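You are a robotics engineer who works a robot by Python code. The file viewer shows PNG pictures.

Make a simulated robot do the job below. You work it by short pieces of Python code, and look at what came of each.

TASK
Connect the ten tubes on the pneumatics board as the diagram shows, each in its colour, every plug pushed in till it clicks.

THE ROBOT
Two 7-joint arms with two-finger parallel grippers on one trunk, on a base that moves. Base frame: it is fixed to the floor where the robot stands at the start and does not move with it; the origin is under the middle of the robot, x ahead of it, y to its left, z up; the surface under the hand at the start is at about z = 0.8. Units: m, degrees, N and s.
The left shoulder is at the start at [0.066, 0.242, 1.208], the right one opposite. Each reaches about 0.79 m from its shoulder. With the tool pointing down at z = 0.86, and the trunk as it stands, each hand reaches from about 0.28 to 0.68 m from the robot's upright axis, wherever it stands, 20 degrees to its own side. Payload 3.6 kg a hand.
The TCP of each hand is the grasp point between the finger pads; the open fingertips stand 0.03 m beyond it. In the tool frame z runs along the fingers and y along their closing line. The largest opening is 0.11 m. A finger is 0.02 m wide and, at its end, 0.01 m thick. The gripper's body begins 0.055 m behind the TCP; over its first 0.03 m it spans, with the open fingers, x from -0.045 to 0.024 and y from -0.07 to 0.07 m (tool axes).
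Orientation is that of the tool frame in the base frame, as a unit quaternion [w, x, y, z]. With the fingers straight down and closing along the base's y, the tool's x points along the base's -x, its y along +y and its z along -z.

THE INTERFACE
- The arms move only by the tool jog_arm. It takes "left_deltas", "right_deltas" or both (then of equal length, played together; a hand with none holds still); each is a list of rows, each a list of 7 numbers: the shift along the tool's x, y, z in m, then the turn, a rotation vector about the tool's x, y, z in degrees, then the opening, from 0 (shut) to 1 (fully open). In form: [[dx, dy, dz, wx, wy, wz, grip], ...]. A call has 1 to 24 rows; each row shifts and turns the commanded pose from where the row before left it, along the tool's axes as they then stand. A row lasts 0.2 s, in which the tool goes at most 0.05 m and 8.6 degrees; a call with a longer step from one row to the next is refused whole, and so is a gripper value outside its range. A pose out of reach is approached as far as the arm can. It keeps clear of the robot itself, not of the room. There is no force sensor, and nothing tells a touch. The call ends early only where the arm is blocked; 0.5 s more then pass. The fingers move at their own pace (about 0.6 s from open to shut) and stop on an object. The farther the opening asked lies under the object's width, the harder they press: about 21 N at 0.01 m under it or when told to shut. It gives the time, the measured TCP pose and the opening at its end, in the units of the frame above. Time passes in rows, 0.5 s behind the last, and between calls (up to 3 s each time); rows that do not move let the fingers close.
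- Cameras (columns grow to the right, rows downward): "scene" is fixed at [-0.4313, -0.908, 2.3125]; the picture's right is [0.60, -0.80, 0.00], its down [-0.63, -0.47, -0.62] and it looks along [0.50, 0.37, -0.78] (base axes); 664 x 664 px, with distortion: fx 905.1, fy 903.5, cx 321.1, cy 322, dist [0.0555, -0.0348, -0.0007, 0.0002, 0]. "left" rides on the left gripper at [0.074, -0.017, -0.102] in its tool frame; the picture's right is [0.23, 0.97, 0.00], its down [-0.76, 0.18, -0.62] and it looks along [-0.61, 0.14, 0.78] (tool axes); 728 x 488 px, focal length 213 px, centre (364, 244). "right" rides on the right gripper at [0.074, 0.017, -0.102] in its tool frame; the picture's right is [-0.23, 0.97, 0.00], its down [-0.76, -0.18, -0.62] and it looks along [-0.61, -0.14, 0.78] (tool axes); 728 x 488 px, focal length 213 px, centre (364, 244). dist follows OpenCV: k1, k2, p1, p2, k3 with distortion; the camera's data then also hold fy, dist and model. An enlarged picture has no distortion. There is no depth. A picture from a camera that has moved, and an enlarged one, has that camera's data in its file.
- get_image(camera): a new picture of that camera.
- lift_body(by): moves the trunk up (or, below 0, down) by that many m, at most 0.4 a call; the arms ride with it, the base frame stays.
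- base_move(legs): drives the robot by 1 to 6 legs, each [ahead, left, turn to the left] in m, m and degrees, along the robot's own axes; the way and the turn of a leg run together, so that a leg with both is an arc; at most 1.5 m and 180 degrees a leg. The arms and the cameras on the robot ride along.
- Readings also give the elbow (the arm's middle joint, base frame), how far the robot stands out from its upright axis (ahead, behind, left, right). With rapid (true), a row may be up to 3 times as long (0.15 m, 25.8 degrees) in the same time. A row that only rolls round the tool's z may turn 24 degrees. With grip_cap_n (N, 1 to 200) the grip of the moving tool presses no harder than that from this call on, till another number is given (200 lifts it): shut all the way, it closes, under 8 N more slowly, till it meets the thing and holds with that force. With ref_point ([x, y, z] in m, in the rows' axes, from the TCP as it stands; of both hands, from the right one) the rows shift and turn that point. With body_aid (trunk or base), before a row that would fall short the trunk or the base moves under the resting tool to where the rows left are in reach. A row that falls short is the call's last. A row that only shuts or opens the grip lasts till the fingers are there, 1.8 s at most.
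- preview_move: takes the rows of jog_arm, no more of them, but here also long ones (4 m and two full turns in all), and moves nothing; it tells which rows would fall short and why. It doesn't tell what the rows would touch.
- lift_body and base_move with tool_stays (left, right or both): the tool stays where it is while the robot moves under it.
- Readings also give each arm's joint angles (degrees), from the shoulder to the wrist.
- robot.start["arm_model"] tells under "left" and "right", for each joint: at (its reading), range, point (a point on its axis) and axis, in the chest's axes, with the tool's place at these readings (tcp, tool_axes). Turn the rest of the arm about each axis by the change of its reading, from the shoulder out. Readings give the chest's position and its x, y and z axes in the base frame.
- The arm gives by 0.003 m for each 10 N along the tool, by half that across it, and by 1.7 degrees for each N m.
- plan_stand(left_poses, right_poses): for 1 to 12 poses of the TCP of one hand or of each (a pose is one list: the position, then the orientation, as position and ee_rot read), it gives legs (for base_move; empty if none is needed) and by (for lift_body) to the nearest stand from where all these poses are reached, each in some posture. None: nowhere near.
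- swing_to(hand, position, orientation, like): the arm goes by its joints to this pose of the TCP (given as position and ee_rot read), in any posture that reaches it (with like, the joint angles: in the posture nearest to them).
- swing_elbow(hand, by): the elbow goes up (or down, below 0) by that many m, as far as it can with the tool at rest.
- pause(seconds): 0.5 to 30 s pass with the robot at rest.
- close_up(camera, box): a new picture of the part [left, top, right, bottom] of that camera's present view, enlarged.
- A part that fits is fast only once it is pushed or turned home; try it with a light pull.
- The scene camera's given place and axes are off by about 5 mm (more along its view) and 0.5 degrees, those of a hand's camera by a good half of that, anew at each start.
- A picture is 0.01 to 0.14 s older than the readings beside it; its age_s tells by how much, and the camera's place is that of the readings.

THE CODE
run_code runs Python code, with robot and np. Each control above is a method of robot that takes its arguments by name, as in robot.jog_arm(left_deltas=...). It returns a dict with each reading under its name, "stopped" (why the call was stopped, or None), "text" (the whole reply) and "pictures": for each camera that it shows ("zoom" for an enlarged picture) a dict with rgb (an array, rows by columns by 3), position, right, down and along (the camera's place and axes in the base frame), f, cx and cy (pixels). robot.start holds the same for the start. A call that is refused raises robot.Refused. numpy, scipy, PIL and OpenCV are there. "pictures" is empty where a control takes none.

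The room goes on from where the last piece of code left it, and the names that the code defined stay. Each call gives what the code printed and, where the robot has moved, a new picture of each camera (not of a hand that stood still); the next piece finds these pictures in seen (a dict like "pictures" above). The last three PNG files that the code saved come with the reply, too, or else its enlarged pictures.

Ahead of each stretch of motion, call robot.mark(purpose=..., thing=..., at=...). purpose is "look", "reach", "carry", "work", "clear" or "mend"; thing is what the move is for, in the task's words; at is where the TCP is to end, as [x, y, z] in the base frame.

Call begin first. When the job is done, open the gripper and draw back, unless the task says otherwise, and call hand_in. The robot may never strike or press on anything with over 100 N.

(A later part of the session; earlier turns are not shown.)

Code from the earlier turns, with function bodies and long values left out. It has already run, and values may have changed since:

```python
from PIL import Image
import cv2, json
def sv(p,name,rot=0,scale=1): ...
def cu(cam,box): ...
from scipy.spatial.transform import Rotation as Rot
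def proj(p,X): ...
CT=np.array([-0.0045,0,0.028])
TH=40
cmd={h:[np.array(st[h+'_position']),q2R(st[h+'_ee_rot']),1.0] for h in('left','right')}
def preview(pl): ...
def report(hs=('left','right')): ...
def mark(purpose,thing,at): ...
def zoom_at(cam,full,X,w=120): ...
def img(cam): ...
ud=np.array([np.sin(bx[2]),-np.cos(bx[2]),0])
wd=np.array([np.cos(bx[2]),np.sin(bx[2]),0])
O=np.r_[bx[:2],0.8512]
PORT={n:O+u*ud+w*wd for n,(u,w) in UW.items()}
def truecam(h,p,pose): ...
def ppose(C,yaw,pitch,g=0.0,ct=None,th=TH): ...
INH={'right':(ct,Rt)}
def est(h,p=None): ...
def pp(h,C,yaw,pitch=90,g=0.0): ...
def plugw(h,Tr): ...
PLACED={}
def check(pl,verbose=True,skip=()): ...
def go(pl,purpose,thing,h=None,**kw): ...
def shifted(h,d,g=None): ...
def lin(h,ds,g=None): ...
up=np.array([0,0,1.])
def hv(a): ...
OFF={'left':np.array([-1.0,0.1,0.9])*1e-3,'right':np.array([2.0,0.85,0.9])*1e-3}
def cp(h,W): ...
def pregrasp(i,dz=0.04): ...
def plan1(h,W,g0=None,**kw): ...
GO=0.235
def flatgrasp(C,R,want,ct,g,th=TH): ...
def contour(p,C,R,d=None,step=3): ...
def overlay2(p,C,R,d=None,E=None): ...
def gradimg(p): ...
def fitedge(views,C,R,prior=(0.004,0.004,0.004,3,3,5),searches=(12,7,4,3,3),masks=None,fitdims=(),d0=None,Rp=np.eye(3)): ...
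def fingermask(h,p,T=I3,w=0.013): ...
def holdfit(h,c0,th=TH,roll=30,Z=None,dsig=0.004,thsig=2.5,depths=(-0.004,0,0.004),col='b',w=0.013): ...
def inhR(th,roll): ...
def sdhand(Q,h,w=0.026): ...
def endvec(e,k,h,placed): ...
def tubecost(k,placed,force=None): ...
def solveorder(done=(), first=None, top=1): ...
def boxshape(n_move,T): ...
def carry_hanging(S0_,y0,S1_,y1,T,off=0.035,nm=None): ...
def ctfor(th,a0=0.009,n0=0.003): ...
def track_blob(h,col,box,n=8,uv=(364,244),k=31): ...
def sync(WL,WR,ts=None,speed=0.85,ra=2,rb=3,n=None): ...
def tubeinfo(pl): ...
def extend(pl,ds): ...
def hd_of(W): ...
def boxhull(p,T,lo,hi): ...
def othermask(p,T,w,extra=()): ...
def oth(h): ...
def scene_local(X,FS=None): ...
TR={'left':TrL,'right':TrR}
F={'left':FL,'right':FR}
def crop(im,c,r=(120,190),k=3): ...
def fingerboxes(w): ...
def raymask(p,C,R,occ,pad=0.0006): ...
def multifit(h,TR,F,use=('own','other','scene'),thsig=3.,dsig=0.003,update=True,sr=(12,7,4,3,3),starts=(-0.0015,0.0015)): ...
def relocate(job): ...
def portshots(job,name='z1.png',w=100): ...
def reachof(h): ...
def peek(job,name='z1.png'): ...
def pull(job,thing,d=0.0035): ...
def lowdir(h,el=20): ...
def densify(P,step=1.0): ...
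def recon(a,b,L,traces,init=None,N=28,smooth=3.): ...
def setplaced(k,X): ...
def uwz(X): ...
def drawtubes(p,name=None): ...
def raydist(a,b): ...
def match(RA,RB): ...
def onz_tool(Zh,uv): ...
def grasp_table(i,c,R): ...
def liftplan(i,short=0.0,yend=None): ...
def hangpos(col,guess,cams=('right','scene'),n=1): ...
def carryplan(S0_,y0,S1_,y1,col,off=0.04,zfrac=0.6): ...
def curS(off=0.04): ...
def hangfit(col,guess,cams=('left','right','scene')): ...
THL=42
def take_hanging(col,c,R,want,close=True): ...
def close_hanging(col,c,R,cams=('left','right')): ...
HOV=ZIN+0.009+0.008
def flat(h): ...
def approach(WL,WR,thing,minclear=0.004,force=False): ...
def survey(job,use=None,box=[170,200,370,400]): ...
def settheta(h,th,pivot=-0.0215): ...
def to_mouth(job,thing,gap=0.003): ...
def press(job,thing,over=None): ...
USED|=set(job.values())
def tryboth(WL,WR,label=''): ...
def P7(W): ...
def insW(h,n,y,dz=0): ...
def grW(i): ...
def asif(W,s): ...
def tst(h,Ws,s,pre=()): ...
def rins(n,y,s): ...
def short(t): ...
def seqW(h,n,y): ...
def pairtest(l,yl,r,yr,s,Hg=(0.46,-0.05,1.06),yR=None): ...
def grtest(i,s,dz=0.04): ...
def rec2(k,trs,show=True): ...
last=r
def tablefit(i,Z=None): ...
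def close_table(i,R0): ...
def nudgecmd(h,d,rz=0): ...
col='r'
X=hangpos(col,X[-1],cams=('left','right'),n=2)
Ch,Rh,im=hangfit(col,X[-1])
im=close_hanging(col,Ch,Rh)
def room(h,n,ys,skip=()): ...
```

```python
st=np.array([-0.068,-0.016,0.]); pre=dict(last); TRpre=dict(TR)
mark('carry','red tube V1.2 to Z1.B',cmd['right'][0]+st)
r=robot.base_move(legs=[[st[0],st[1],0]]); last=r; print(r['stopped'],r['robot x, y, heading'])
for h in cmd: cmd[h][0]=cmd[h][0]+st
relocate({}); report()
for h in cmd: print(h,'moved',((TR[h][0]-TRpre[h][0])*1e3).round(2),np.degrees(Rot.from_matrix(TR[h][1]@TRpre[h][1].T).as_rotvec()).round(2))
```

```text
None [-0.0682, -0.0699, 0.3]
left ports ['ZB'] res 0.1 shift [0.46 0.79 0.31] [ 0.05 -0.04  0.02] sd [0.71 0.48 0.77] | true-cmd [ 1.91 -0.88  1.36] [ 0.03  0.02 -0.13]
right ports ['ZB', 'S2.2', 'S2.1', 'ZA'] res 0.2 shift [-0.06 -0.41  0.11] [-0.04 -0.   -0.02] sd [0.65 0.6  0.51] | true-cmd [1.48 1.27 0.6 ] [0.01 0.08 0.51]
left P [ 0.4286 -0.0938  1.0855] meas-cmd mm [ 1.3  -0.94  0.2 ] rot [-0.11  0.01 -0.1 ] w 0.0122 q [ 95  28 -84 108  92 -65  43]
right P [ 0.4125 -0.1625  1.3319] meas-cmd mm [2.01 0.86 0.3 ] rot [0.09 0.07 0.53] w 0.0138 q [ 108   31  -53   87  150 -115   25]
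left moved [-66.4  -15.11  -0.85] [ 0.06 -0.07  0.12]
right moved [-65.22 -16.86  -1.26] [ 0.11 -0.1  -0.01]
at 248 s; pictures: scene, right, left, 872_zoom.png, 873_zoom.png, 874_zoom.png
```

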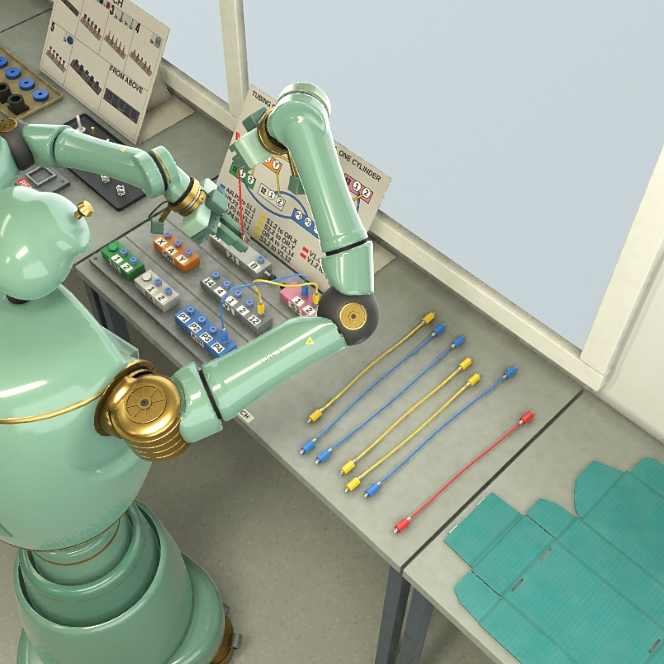

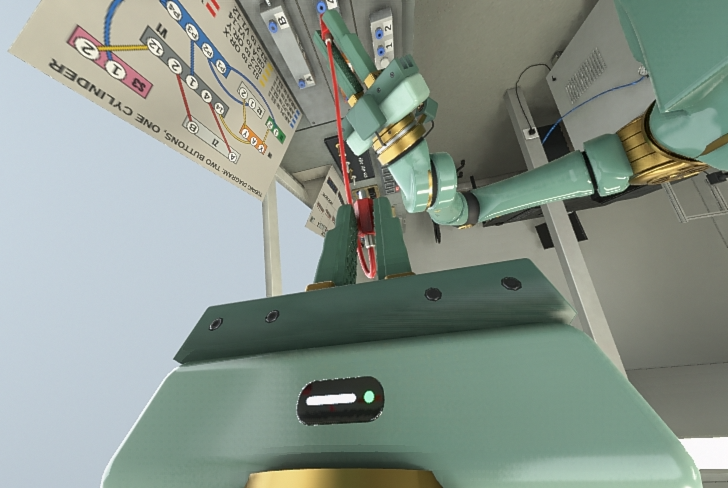

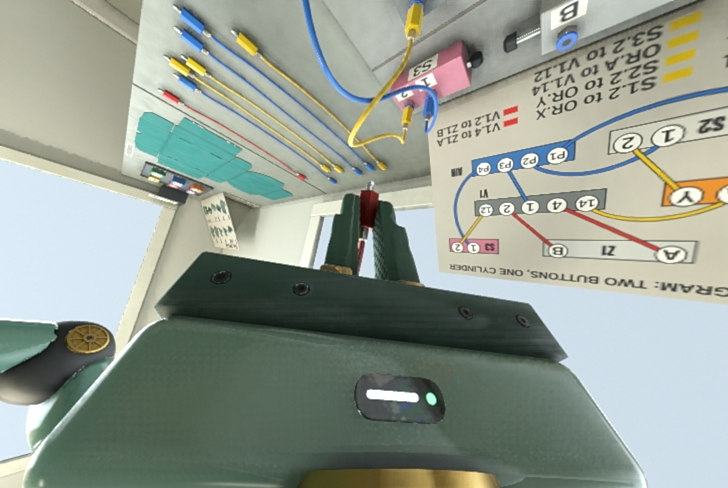

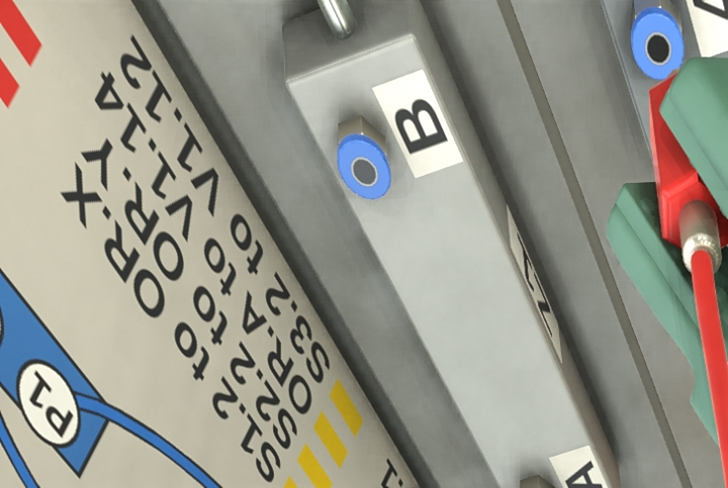

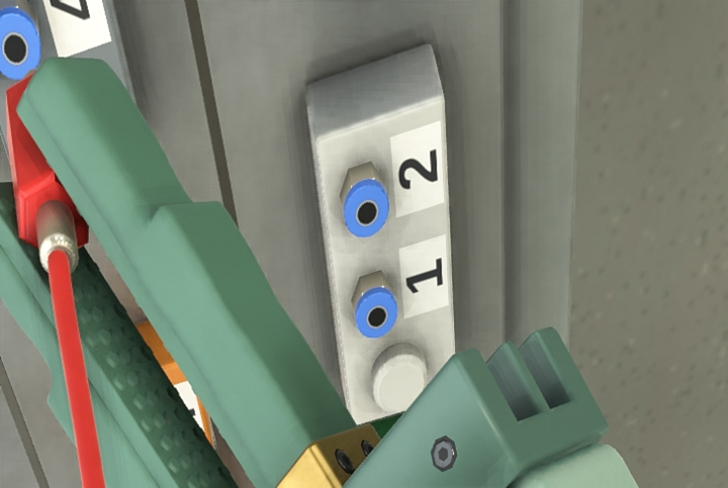

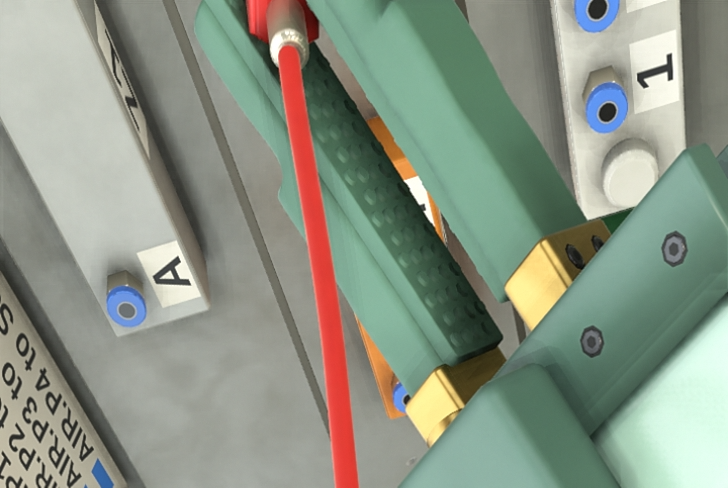

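```python
nudgecmd('left',[2,0,0],0.1); nudgecmd('right',[1.5,0,0],0.1)
job={'left':'ZB','right':'V2'}; thing='red tube V1.2 to Z1.B'
yl,yr=-82,-35
WL=[pp('left',[0.50,-0.06,1.045],-68),pp('left',[0.55,-0.02,0.99],-77),pp('left',PORT['ZB']+[-0.002,0.003,0.07],yl),pp('left',PORT['ZB']+HOV*up,yl)]
WR=[pp('right',[0.415,-0.135,1.22],42),pp('right',[0.43,-0.09,1.08],-5),pp('right',PORT['V2']+[-0.004,0.01,0.095],yr+2),pp('right',PORT['V2']+HOV*up,yr)]
def tryapp(WL,WR):
    pl=sync(WL,WR); o=check(pl); tubeinfo(pl)
    preview(extend(pl,[-0.025*up,lambda W:-0.04*hd_of(W)-0.005*up])); return pl
pl=tryapp(WL,WR)
```

```text
hand-hand [117, 119, 118, 120, 123, 120, 118, 115, 112, 108, 103, 98, 93, 89, 86, 83, 78, 65, 57, 53, 52, 53]
  left tubes 70 73 76 80 85 92 99 106 112 118 121 123 123 121 117 112 106 100 89 77 71 69
  left wrist dist 0.402..0.585
  right tubes 305 295 280 265 249 232 213 196 178 161 144 125 105 83 62 47 39 32 18 11B4 10B4 10B4
  right wrist dist 0.342..0.493
 span/dz/devL/devR 46/245/-61/-20 57/236/-65/-20 71/224/-68/-18 84/212/-70/-15 96/200/-70/-10 107/187/-70/-5 116/174/-70/0 124/161/-70/6 129/150/-69/11 133/139/-69/16 136/128/-70/21 138/117/-70/26 139/105/-71/30 140/92/-72/35 139/79/-73/39 136/66/-73/44 132/54/-73/49 128/38/-73/55 125/22/-73/58 126/10/-71/60 127/3/-70/62 127/1/-70/62
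24 rows; every row is in reach
at 248 s; pictures: scene
```

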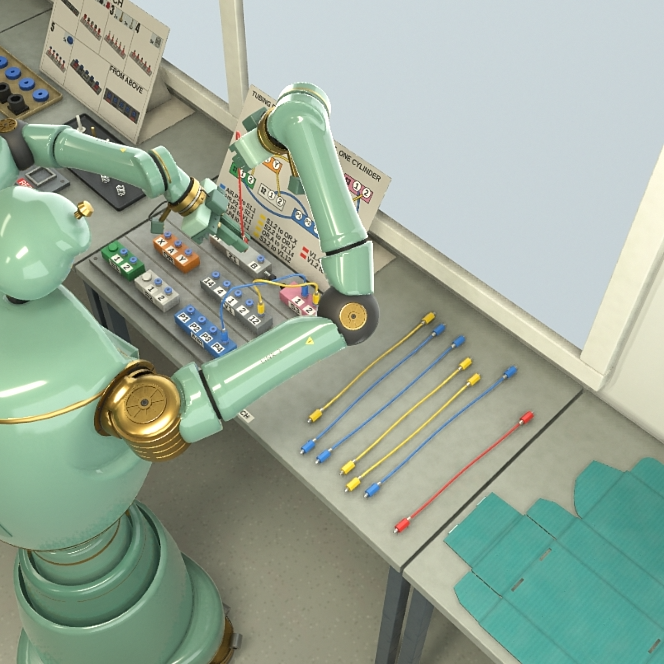

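```python
if approach(WL,WR,thing): survey(job)
```

```text
hand-hand [117, 119, 118, 120, 123, 120, 118, 115, 112, 108, 103, 98, 93, 89, 86, 83, 78, 65, 57, 53, 52, 53]
  left tubes 70 73 76 80 85 92 99 106 112 118 121 123 123 121 117 112 106 100 89 77 71 69
  left wrist dist 0.402..0.585
  right tubes 305 295 280 265 249 232 213 196 178 161 144 125 105 83 62 47 39 32 18 11B4 10B4 10B4
  right wrist dist 0.342..0.493
 span/dz/devL/devR 46/245/-61/-20 57/236/-65/-20 71/224/-68/-18 84/212/-70/-15 96/200/-70/-10 107/187/-70/-5 116/174/-70/0 124/161/-70/6 129/150/-69/11 133/139/-69/16 136/128/-70/21 138/117/-70/26 139/105/-71/30 140/92/-72/35 139/79/-73/39 136/66/-73/44 132/54/-73/49 128/38/-73/55 125/22/-73/58 126/10/-71/60 127/3/-70/62 127/1/-70/62
24 rows; every row is in reach
22 rows; every row is in reach
left ports ['V14', 'V4'] res 0.3 shift [0.35 0.27 0.25] [-0.02  0.01 -0.01] sd [0.23 0.31 0.34] | true-cmd [ 0.07 -0.71  0.47] [-0.12  0.14 -0.11]
right ports ['V4', 'V14', 'V1'] res 0.6 shift [ 0.96 -2.1  -0.47] [-0.01 -0.01 -0.04] sd [0.21 0.12 0.14] | true-cmd [-0.04  1.15  0.06] [-0.    0.26  0.64]
left c [ 1.84 -0.14 25.81] theta 41.1 side 0.3 roll 30.3 was c [ 1.84 -0.   25.53] theta 41.6 side 0.0 roll 30.0 inl 0.62 n 244 tip moved [-0.13 -0.01  0.39]
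right c [-2.28 -0.15 27.48] theta 42.0 side 0.6 roll 58.6 was c [-3.46  0.1  26.92] theta 40.0 side 0.0 roll 0.0 inl 0.60 n 243 tip moved [ 1.75 -0.02  0.06]
left ZB tip offset mm [ 0.28 -1.15  7.09] axis [ 0.0046 -0.0092 -0.9999]
right V2 tip offset mm [-2.39  0.75  7.02] axis [-0.0274  0.0284 -0.9992]
at 253 s; pictures: scene, right, left, z1.png, z2.png
```

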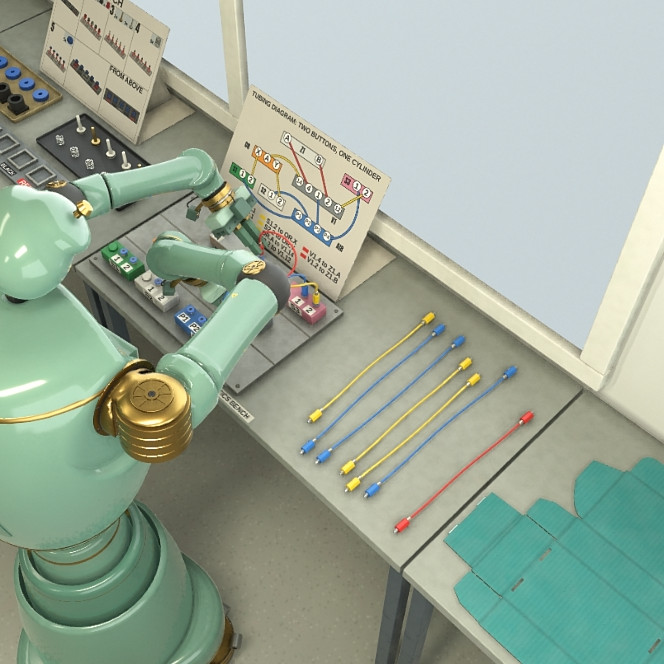

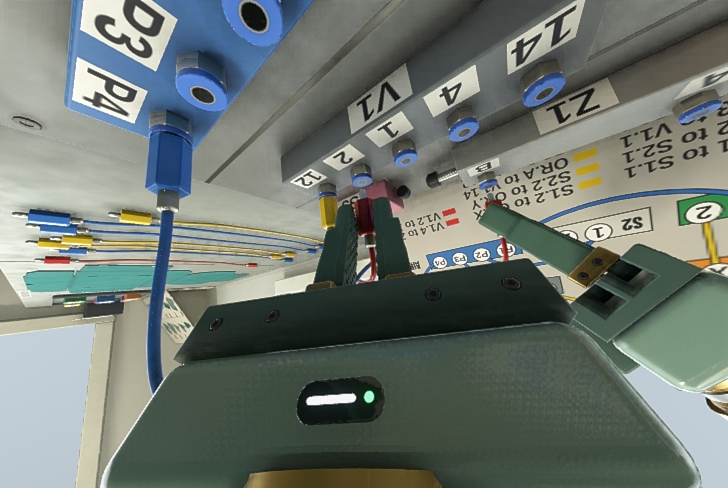

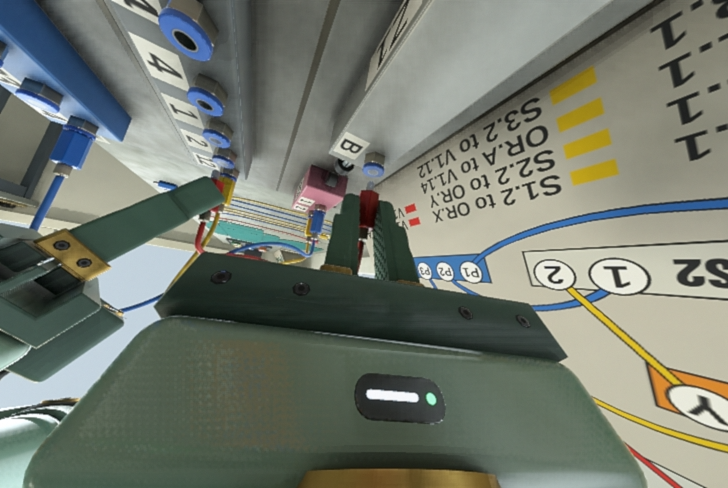

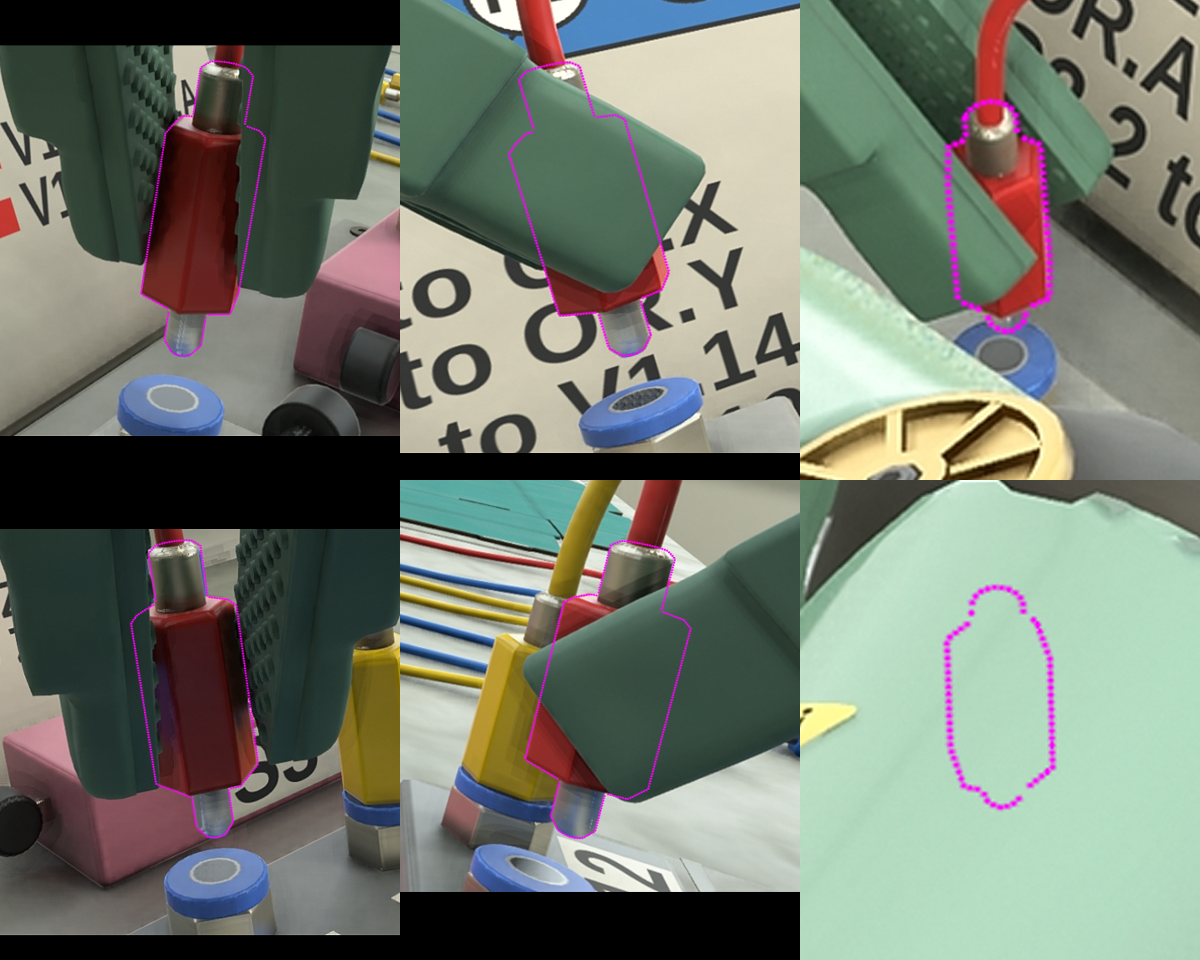

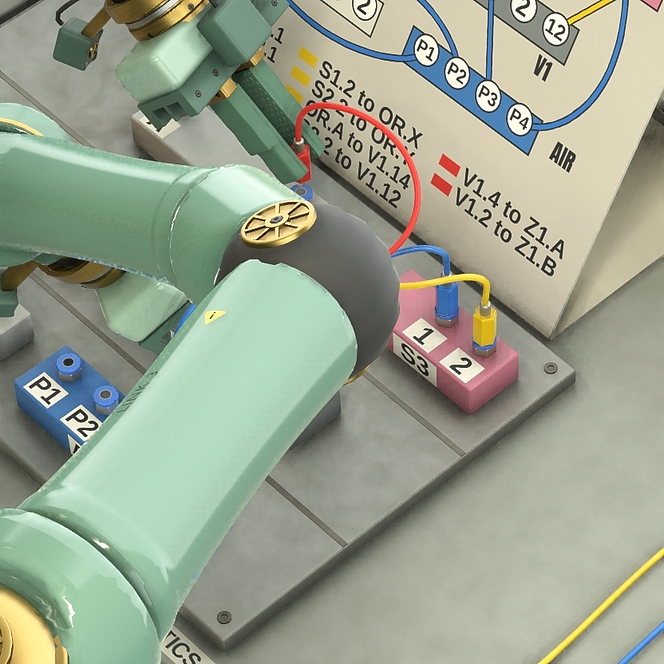

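```python
to_mouth(job,thing); relocate(job); portshots(job)
```

```text
3 rows; every row is in reach
left ports ['V14', 'V4'] res 0.3 shift [ 0.29  0.6  -0.11] [-0.03 -0.   -0.04] sd [0.24 0.32 0.34] | true-cmd [ 0.23 -1.23  2.63] [-0.23  0.18 -0.09]
right ports ['P3', 'V4', 'V14', 'ZB'] res 0.5 shift [ 1.75 -0.5   0.49] [-0.01  0.02 -0.  ] sd [0.06 0.09 0.09] | true-cmd [-0.53  1.64  0.85] [-0.08  0.17  0.28]
left ZB tip offset mm [ 0.14 -0.6   5.18]
right V2 tip offset mm [-0.48  0.34  3.83]
at 254 s; pictures: scene, right, z1.png
```

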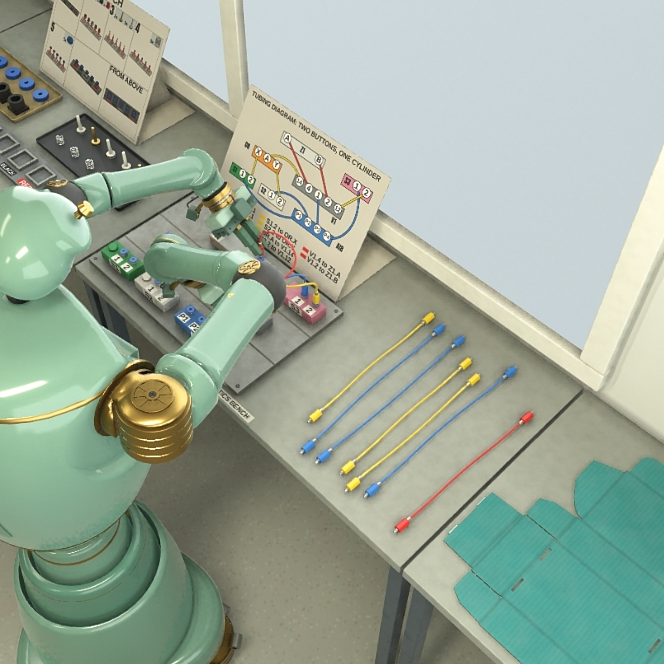

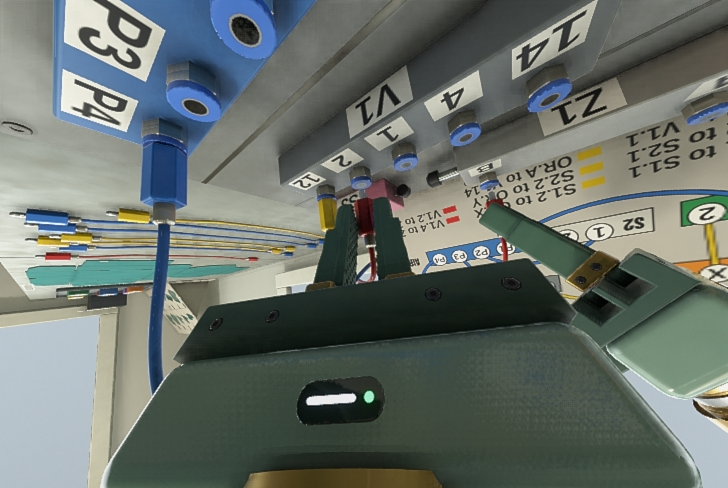

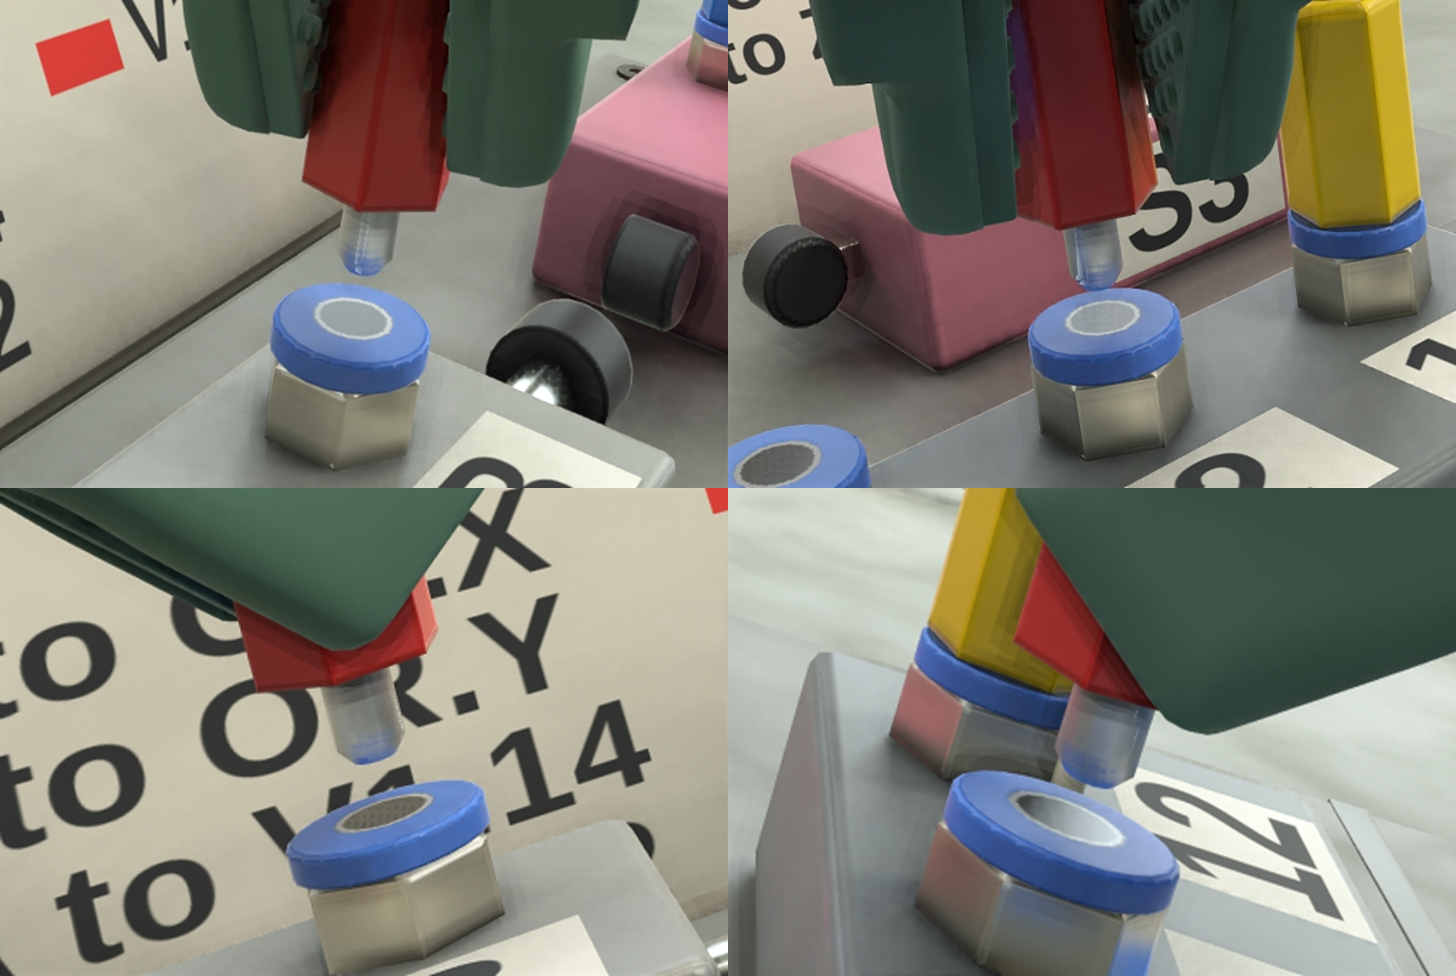

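```python
def portshots(job,name='z1.png',w=80):
    rows=[[],[]]
    for h,n in job.items():
        for k,(g,ww) in enumerate(((h,w),(oth(h),int(w*0.75)))):
            Ft=truecam(g,F[g],TR[g]); p=truecam(g,zoom_at(g,Ft,PORT[n]+0.004*up,ww),TR[g]); C_,R_=plugw(h,TR[h])
            im=np.ascontiguousarray(overlay2(p,C_,R_))
            for r_ in(0.003,):
                for a in np.linspace(0,2*np.pi,28,endpoint=False):
                    q=proj(p,PORT[n]+r_*np.array([np.cos(a),np.sin(a),0])); cv2.circle(im,tuple(np.round(q).astype(int).tolist()),1,(0,255,0),-1)
            for z in np.arange(0,0.012,0.001):
                q=proj(p,PORT[n]+z*up); cv2.circle(im,tuple(np.round(q).astype(int).tolist()),1,(0,255,0),-1)
            rows[k].append(im[::-1,::-1])
    Image.fromarray(np.vstack([np.hstack(r) for r in rows])).save(name)
portshots(job)
```

```text
at 254 s; pictures: z1.png
```

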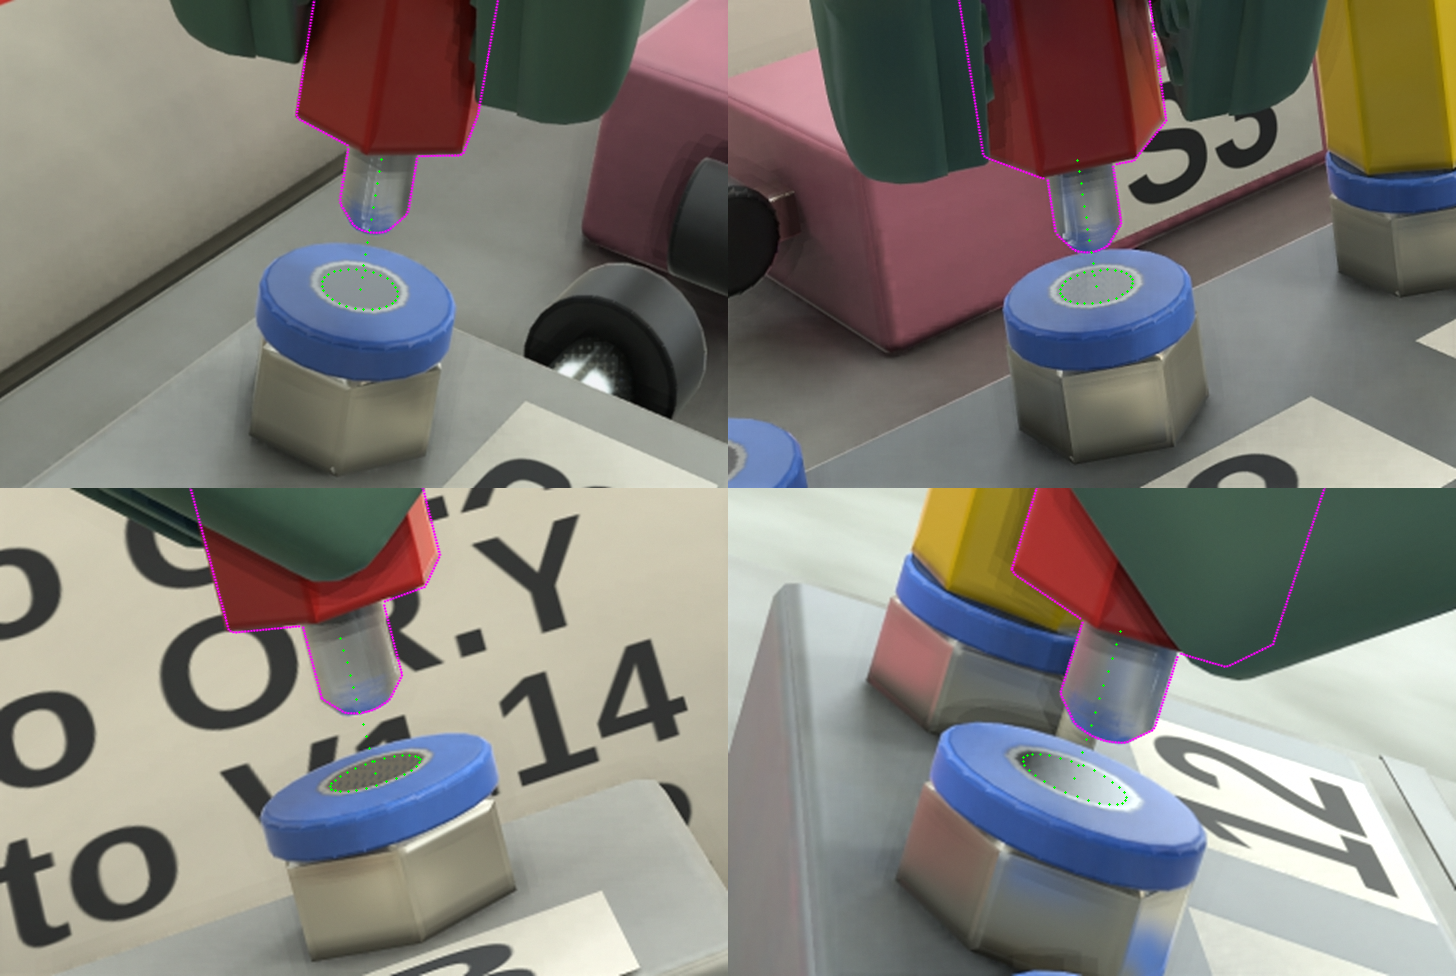

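```python
press(job,thing); peek(job)
```

```text
left reach 0.60 over 9.4
right reach 0.51 over 8.6
7 rows; every row is in reach
left ZB tip offset mm [-0.46 -0.51 -9.88] true-cmd [-0.5 -1.2 10.9]
right V2 tip offset mm [-1.17  0.92 -9.83] true-cmd [-2.5  2.8  8.2]
at 255 s; pictures: scene, right, left, z1.png
```

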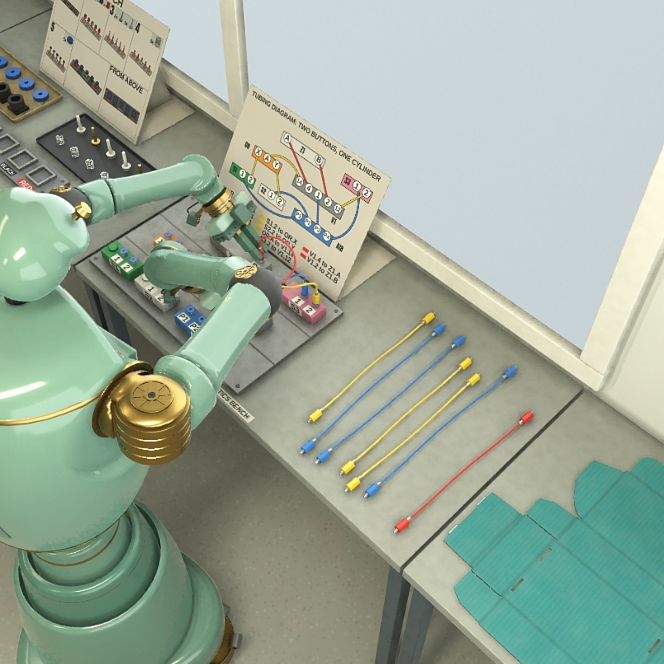

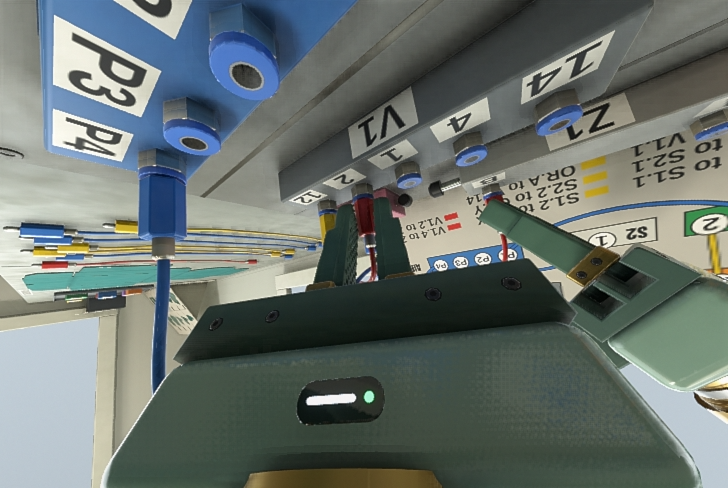

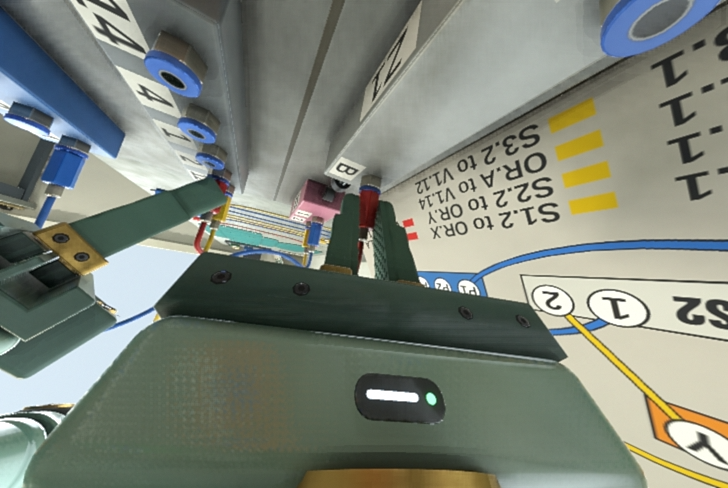

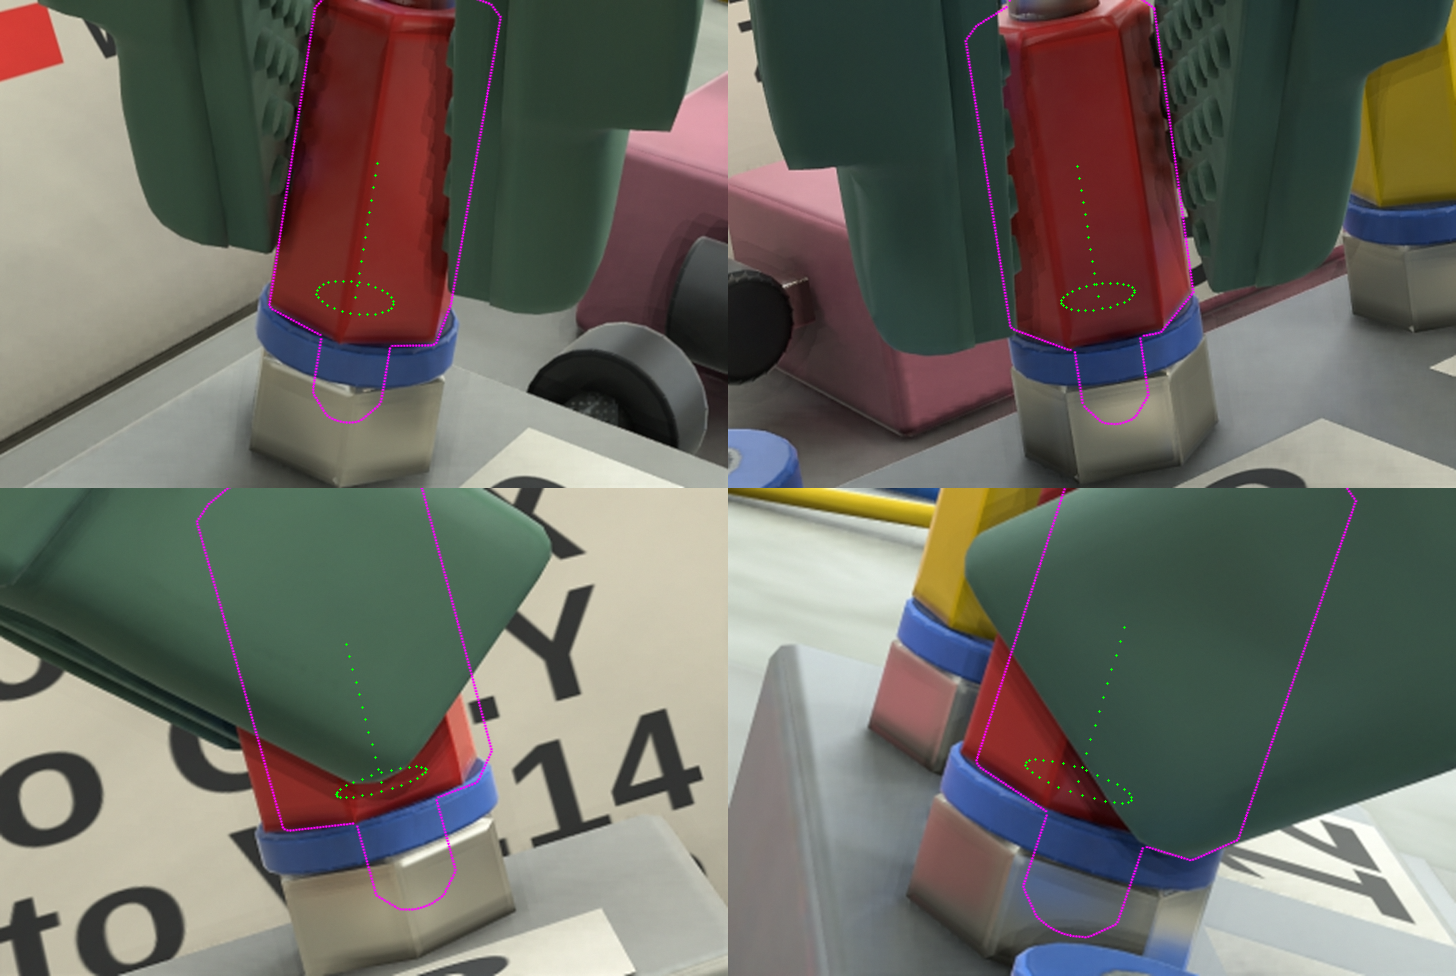

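```python
pull(job,thing); peek(job); sv(cu('scene',[170,200,370,400]),'z2.png')
```

```text
3 rows; every row is in reach
left ZB tip offset mm [-0.19 -0.26 -9.97] true-cmd [ 0.1 -1.7 -1.7]
right V2 tip offset mm [-1.03  0.82 -8.9 ] true-cmd [-1.5  2.3 -2.5]
at 256 s; pictures: scene, z1.png, z2.png
```

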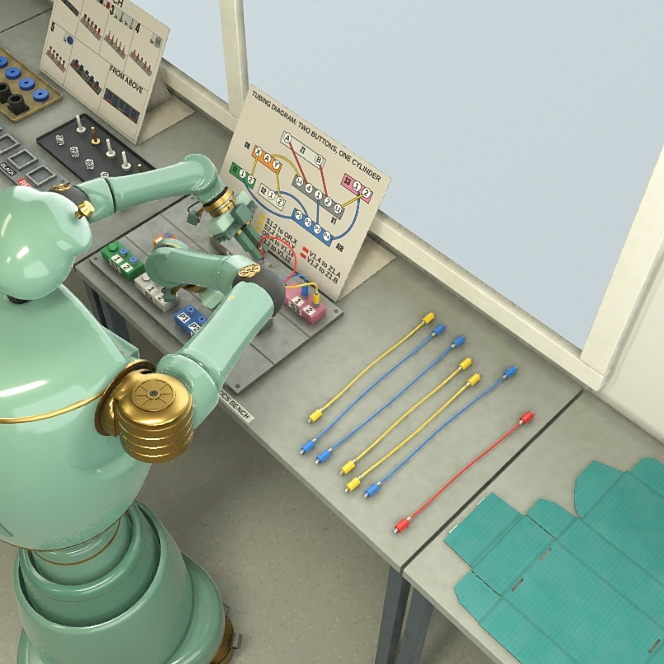

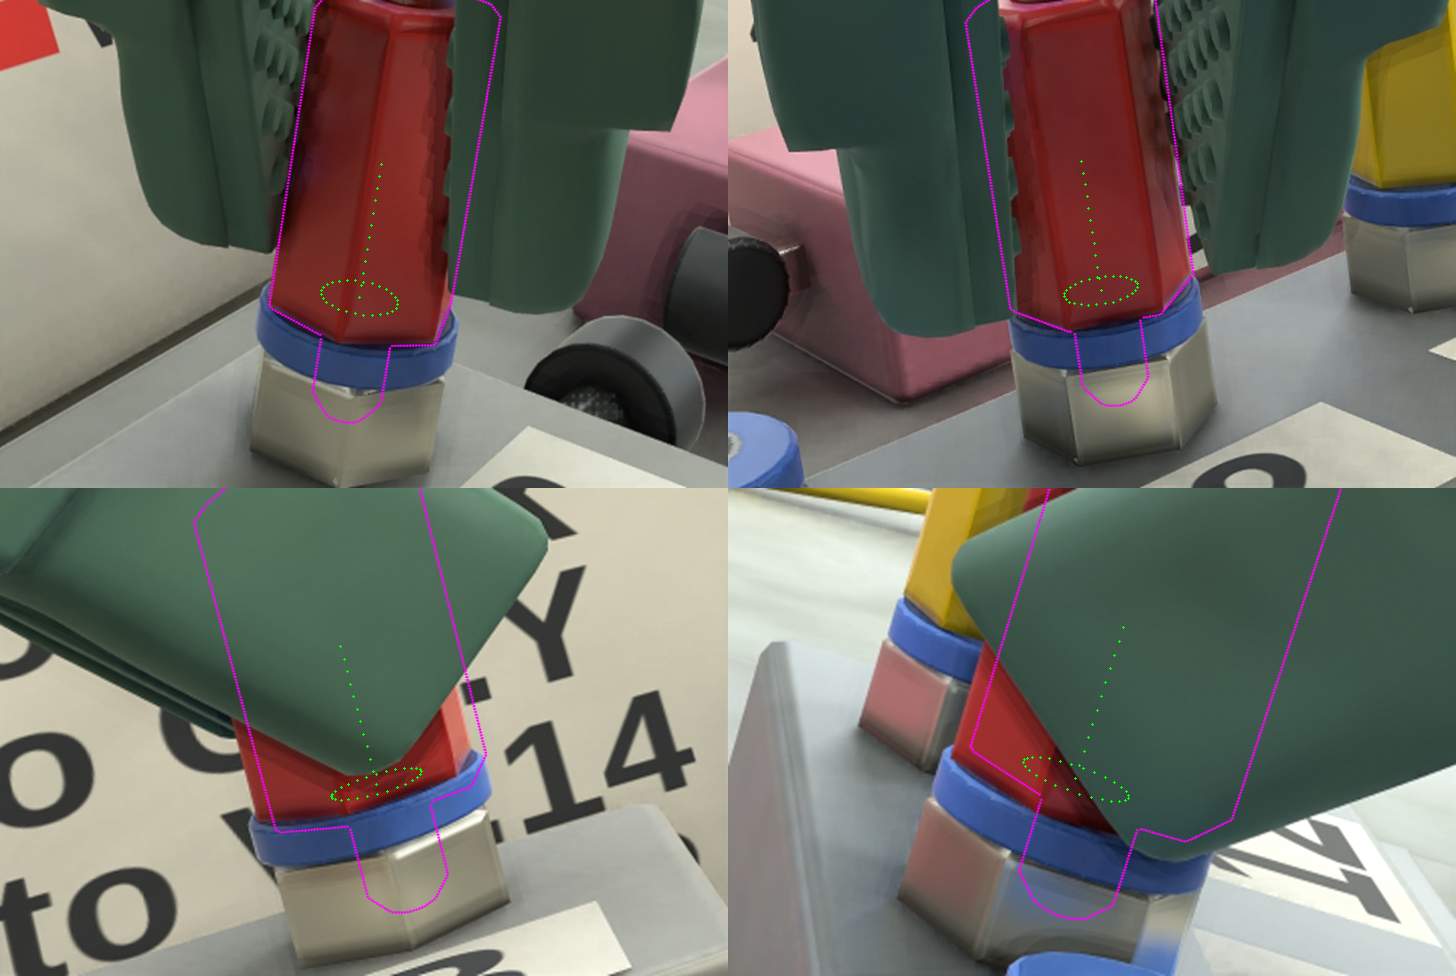

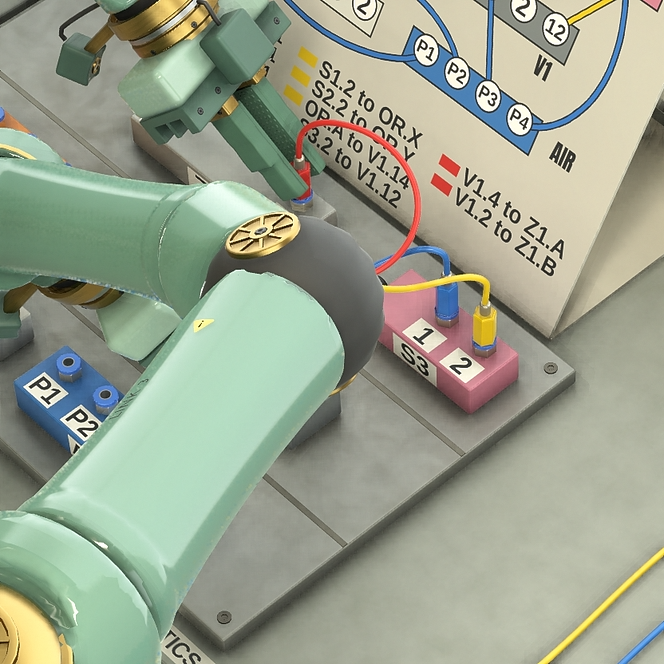

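```python
def release(hs,d=0.045,g=None,thing='tube',dirs=None):
    pl={}
    for h in hs:
        gg=(g or {}).get(h,GO); v=lowdir(h) if not dirs or h not in dirs else np.array(dirs[h])
        pl[h]=[shifted(h,[0,0,0],gg)]+lin(h,[v*d*k for k in(.25,.7,1)],gg)
    r=go(pl,'clear',thing,quiet=True)
    for h in hs: INH[h]=NOM[h]
    return r
NOM={'right':(CT.copy(),inhR(TH,0)),'left':(ctfor(THL),inhR(THL,30))}
USED|=set(job.values()); release(['left','right'],g={'right':0.205},thing=thing)
for h in cmd: F[h]=img(h); TR[h]=est(h,F[h])
sv(cu('scene',[170,200,370,400]),'z2.png')
```

```text
4 rows; every row is in reach
at 258 s; pictures: scene, right, left, z2.png
```

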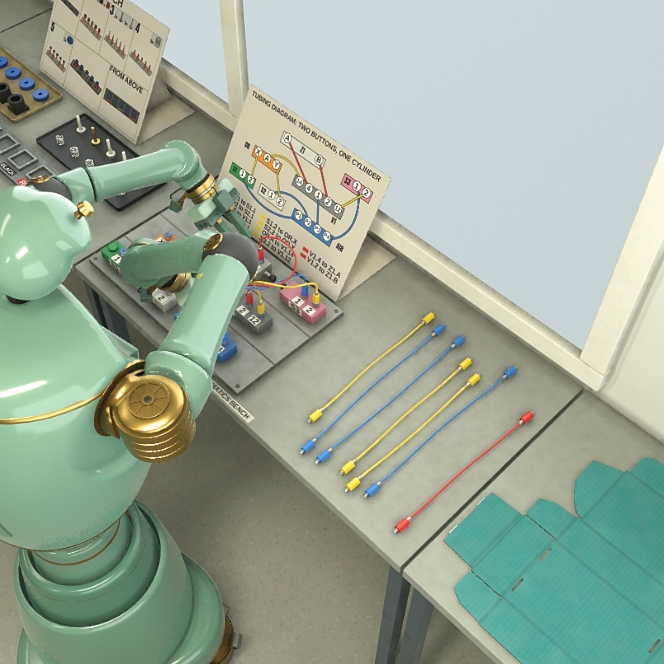

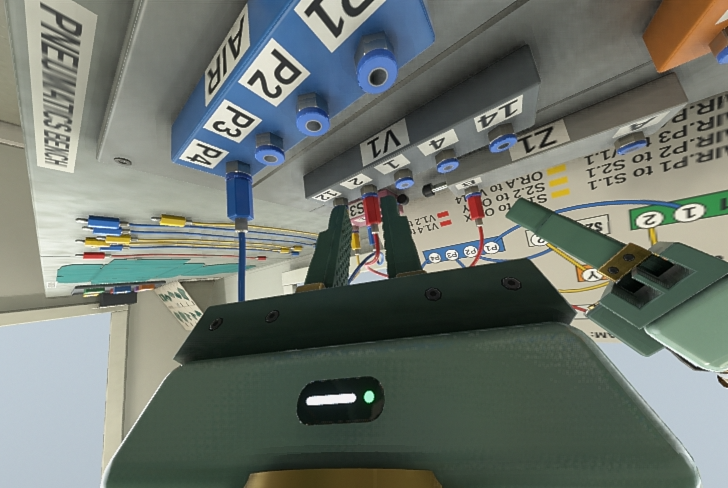

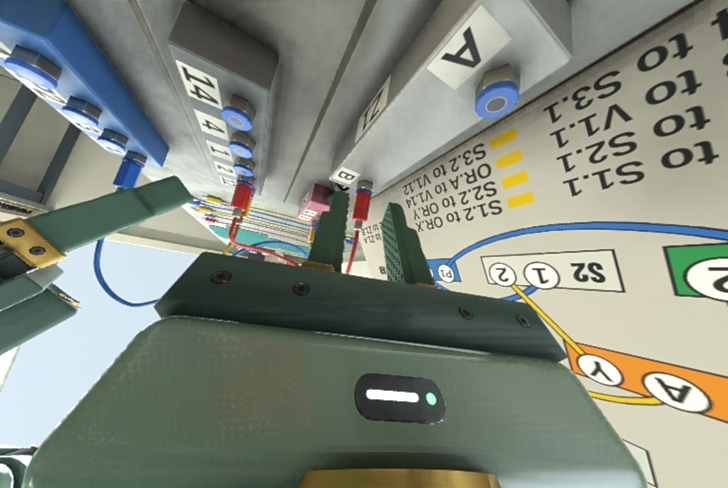

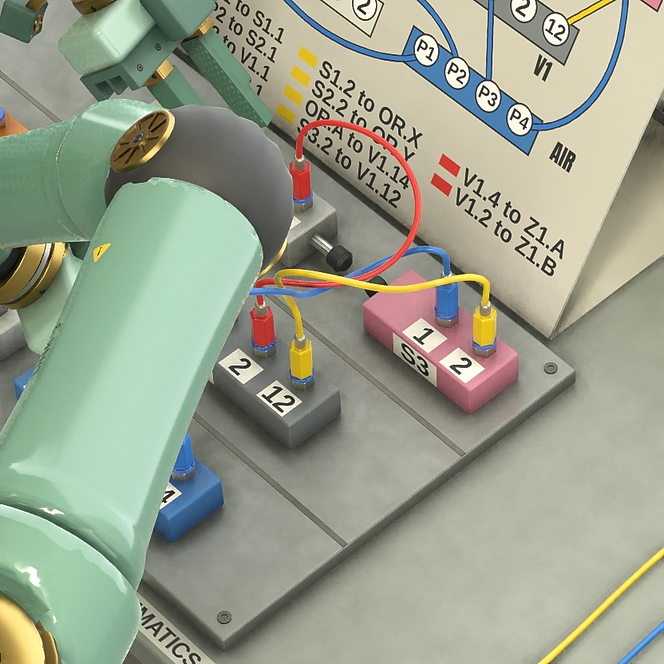

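```python
def plugpt(h): return cmd[h][0]+OFF[h]+cmd[h][1]@NOM[h][0]
def rp(C,y,p=90,g=0.28): return cp('right',ppose(C,y,p,g))
def lp(C,y,g=0.36): return cp('left',ppose(C,y,90,g,ctfor(THL),THL))
# rough shape of the new tube until it is traced
def uw2(u,w,z): return O+ud*u/1e3+wd*w/1e3+up*z/1e3
setplaced('R2',np.array([uw2(*q) for q in[(-6,200,34),(-6,200,70),(20,210,100),(70,215,100),(90,190,80),(80,140,65),(72,105,60),(70,100,34)]]))
print(plugpt('right'),plugpt('left'))
i=3; col='b'; Hg=np.array([0.42,-0.06,1.065])
WR=[rp([0.415,-0.06,0.97],-30,86),rp([0.385,-0.11,1.035],-22,70),rp([0.335,-0.23,1.01],-12,35),pregrasp(i,0.045)]
WL=[lp([0.55,0.04,0.95],-80),lp([0.49,0.03,1.05],-75),lp(Hg-0.058*hv(-72)+0.008*up,-72)]
pr=plan1('right',WR); pl={'right':pr,'left':plan1('left',WL,n=len(pr))}
o=check(pl); preview(pl)
```

```text
[ 0.434  -0.0597  0.8831] [0.5702 0.019  0.8819]
 hand-hand [88, 102, 122, 148, 167, 176, 188, 204, 225, 239, 255, 273, 291, 310, 329, 336]
  left tubes 32 41 49 57 67 78 91 105 119 133 146 142 133 126 122 120
  left wrist dist 0.363..0.574
  right tubes 19 33 27 21 39 39 42 58 81 108 108 116 127 141 156 159
  right wrist dist 0.376..0.497
16 rows; every row is in reach
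at 258 s; pictures: scene
```

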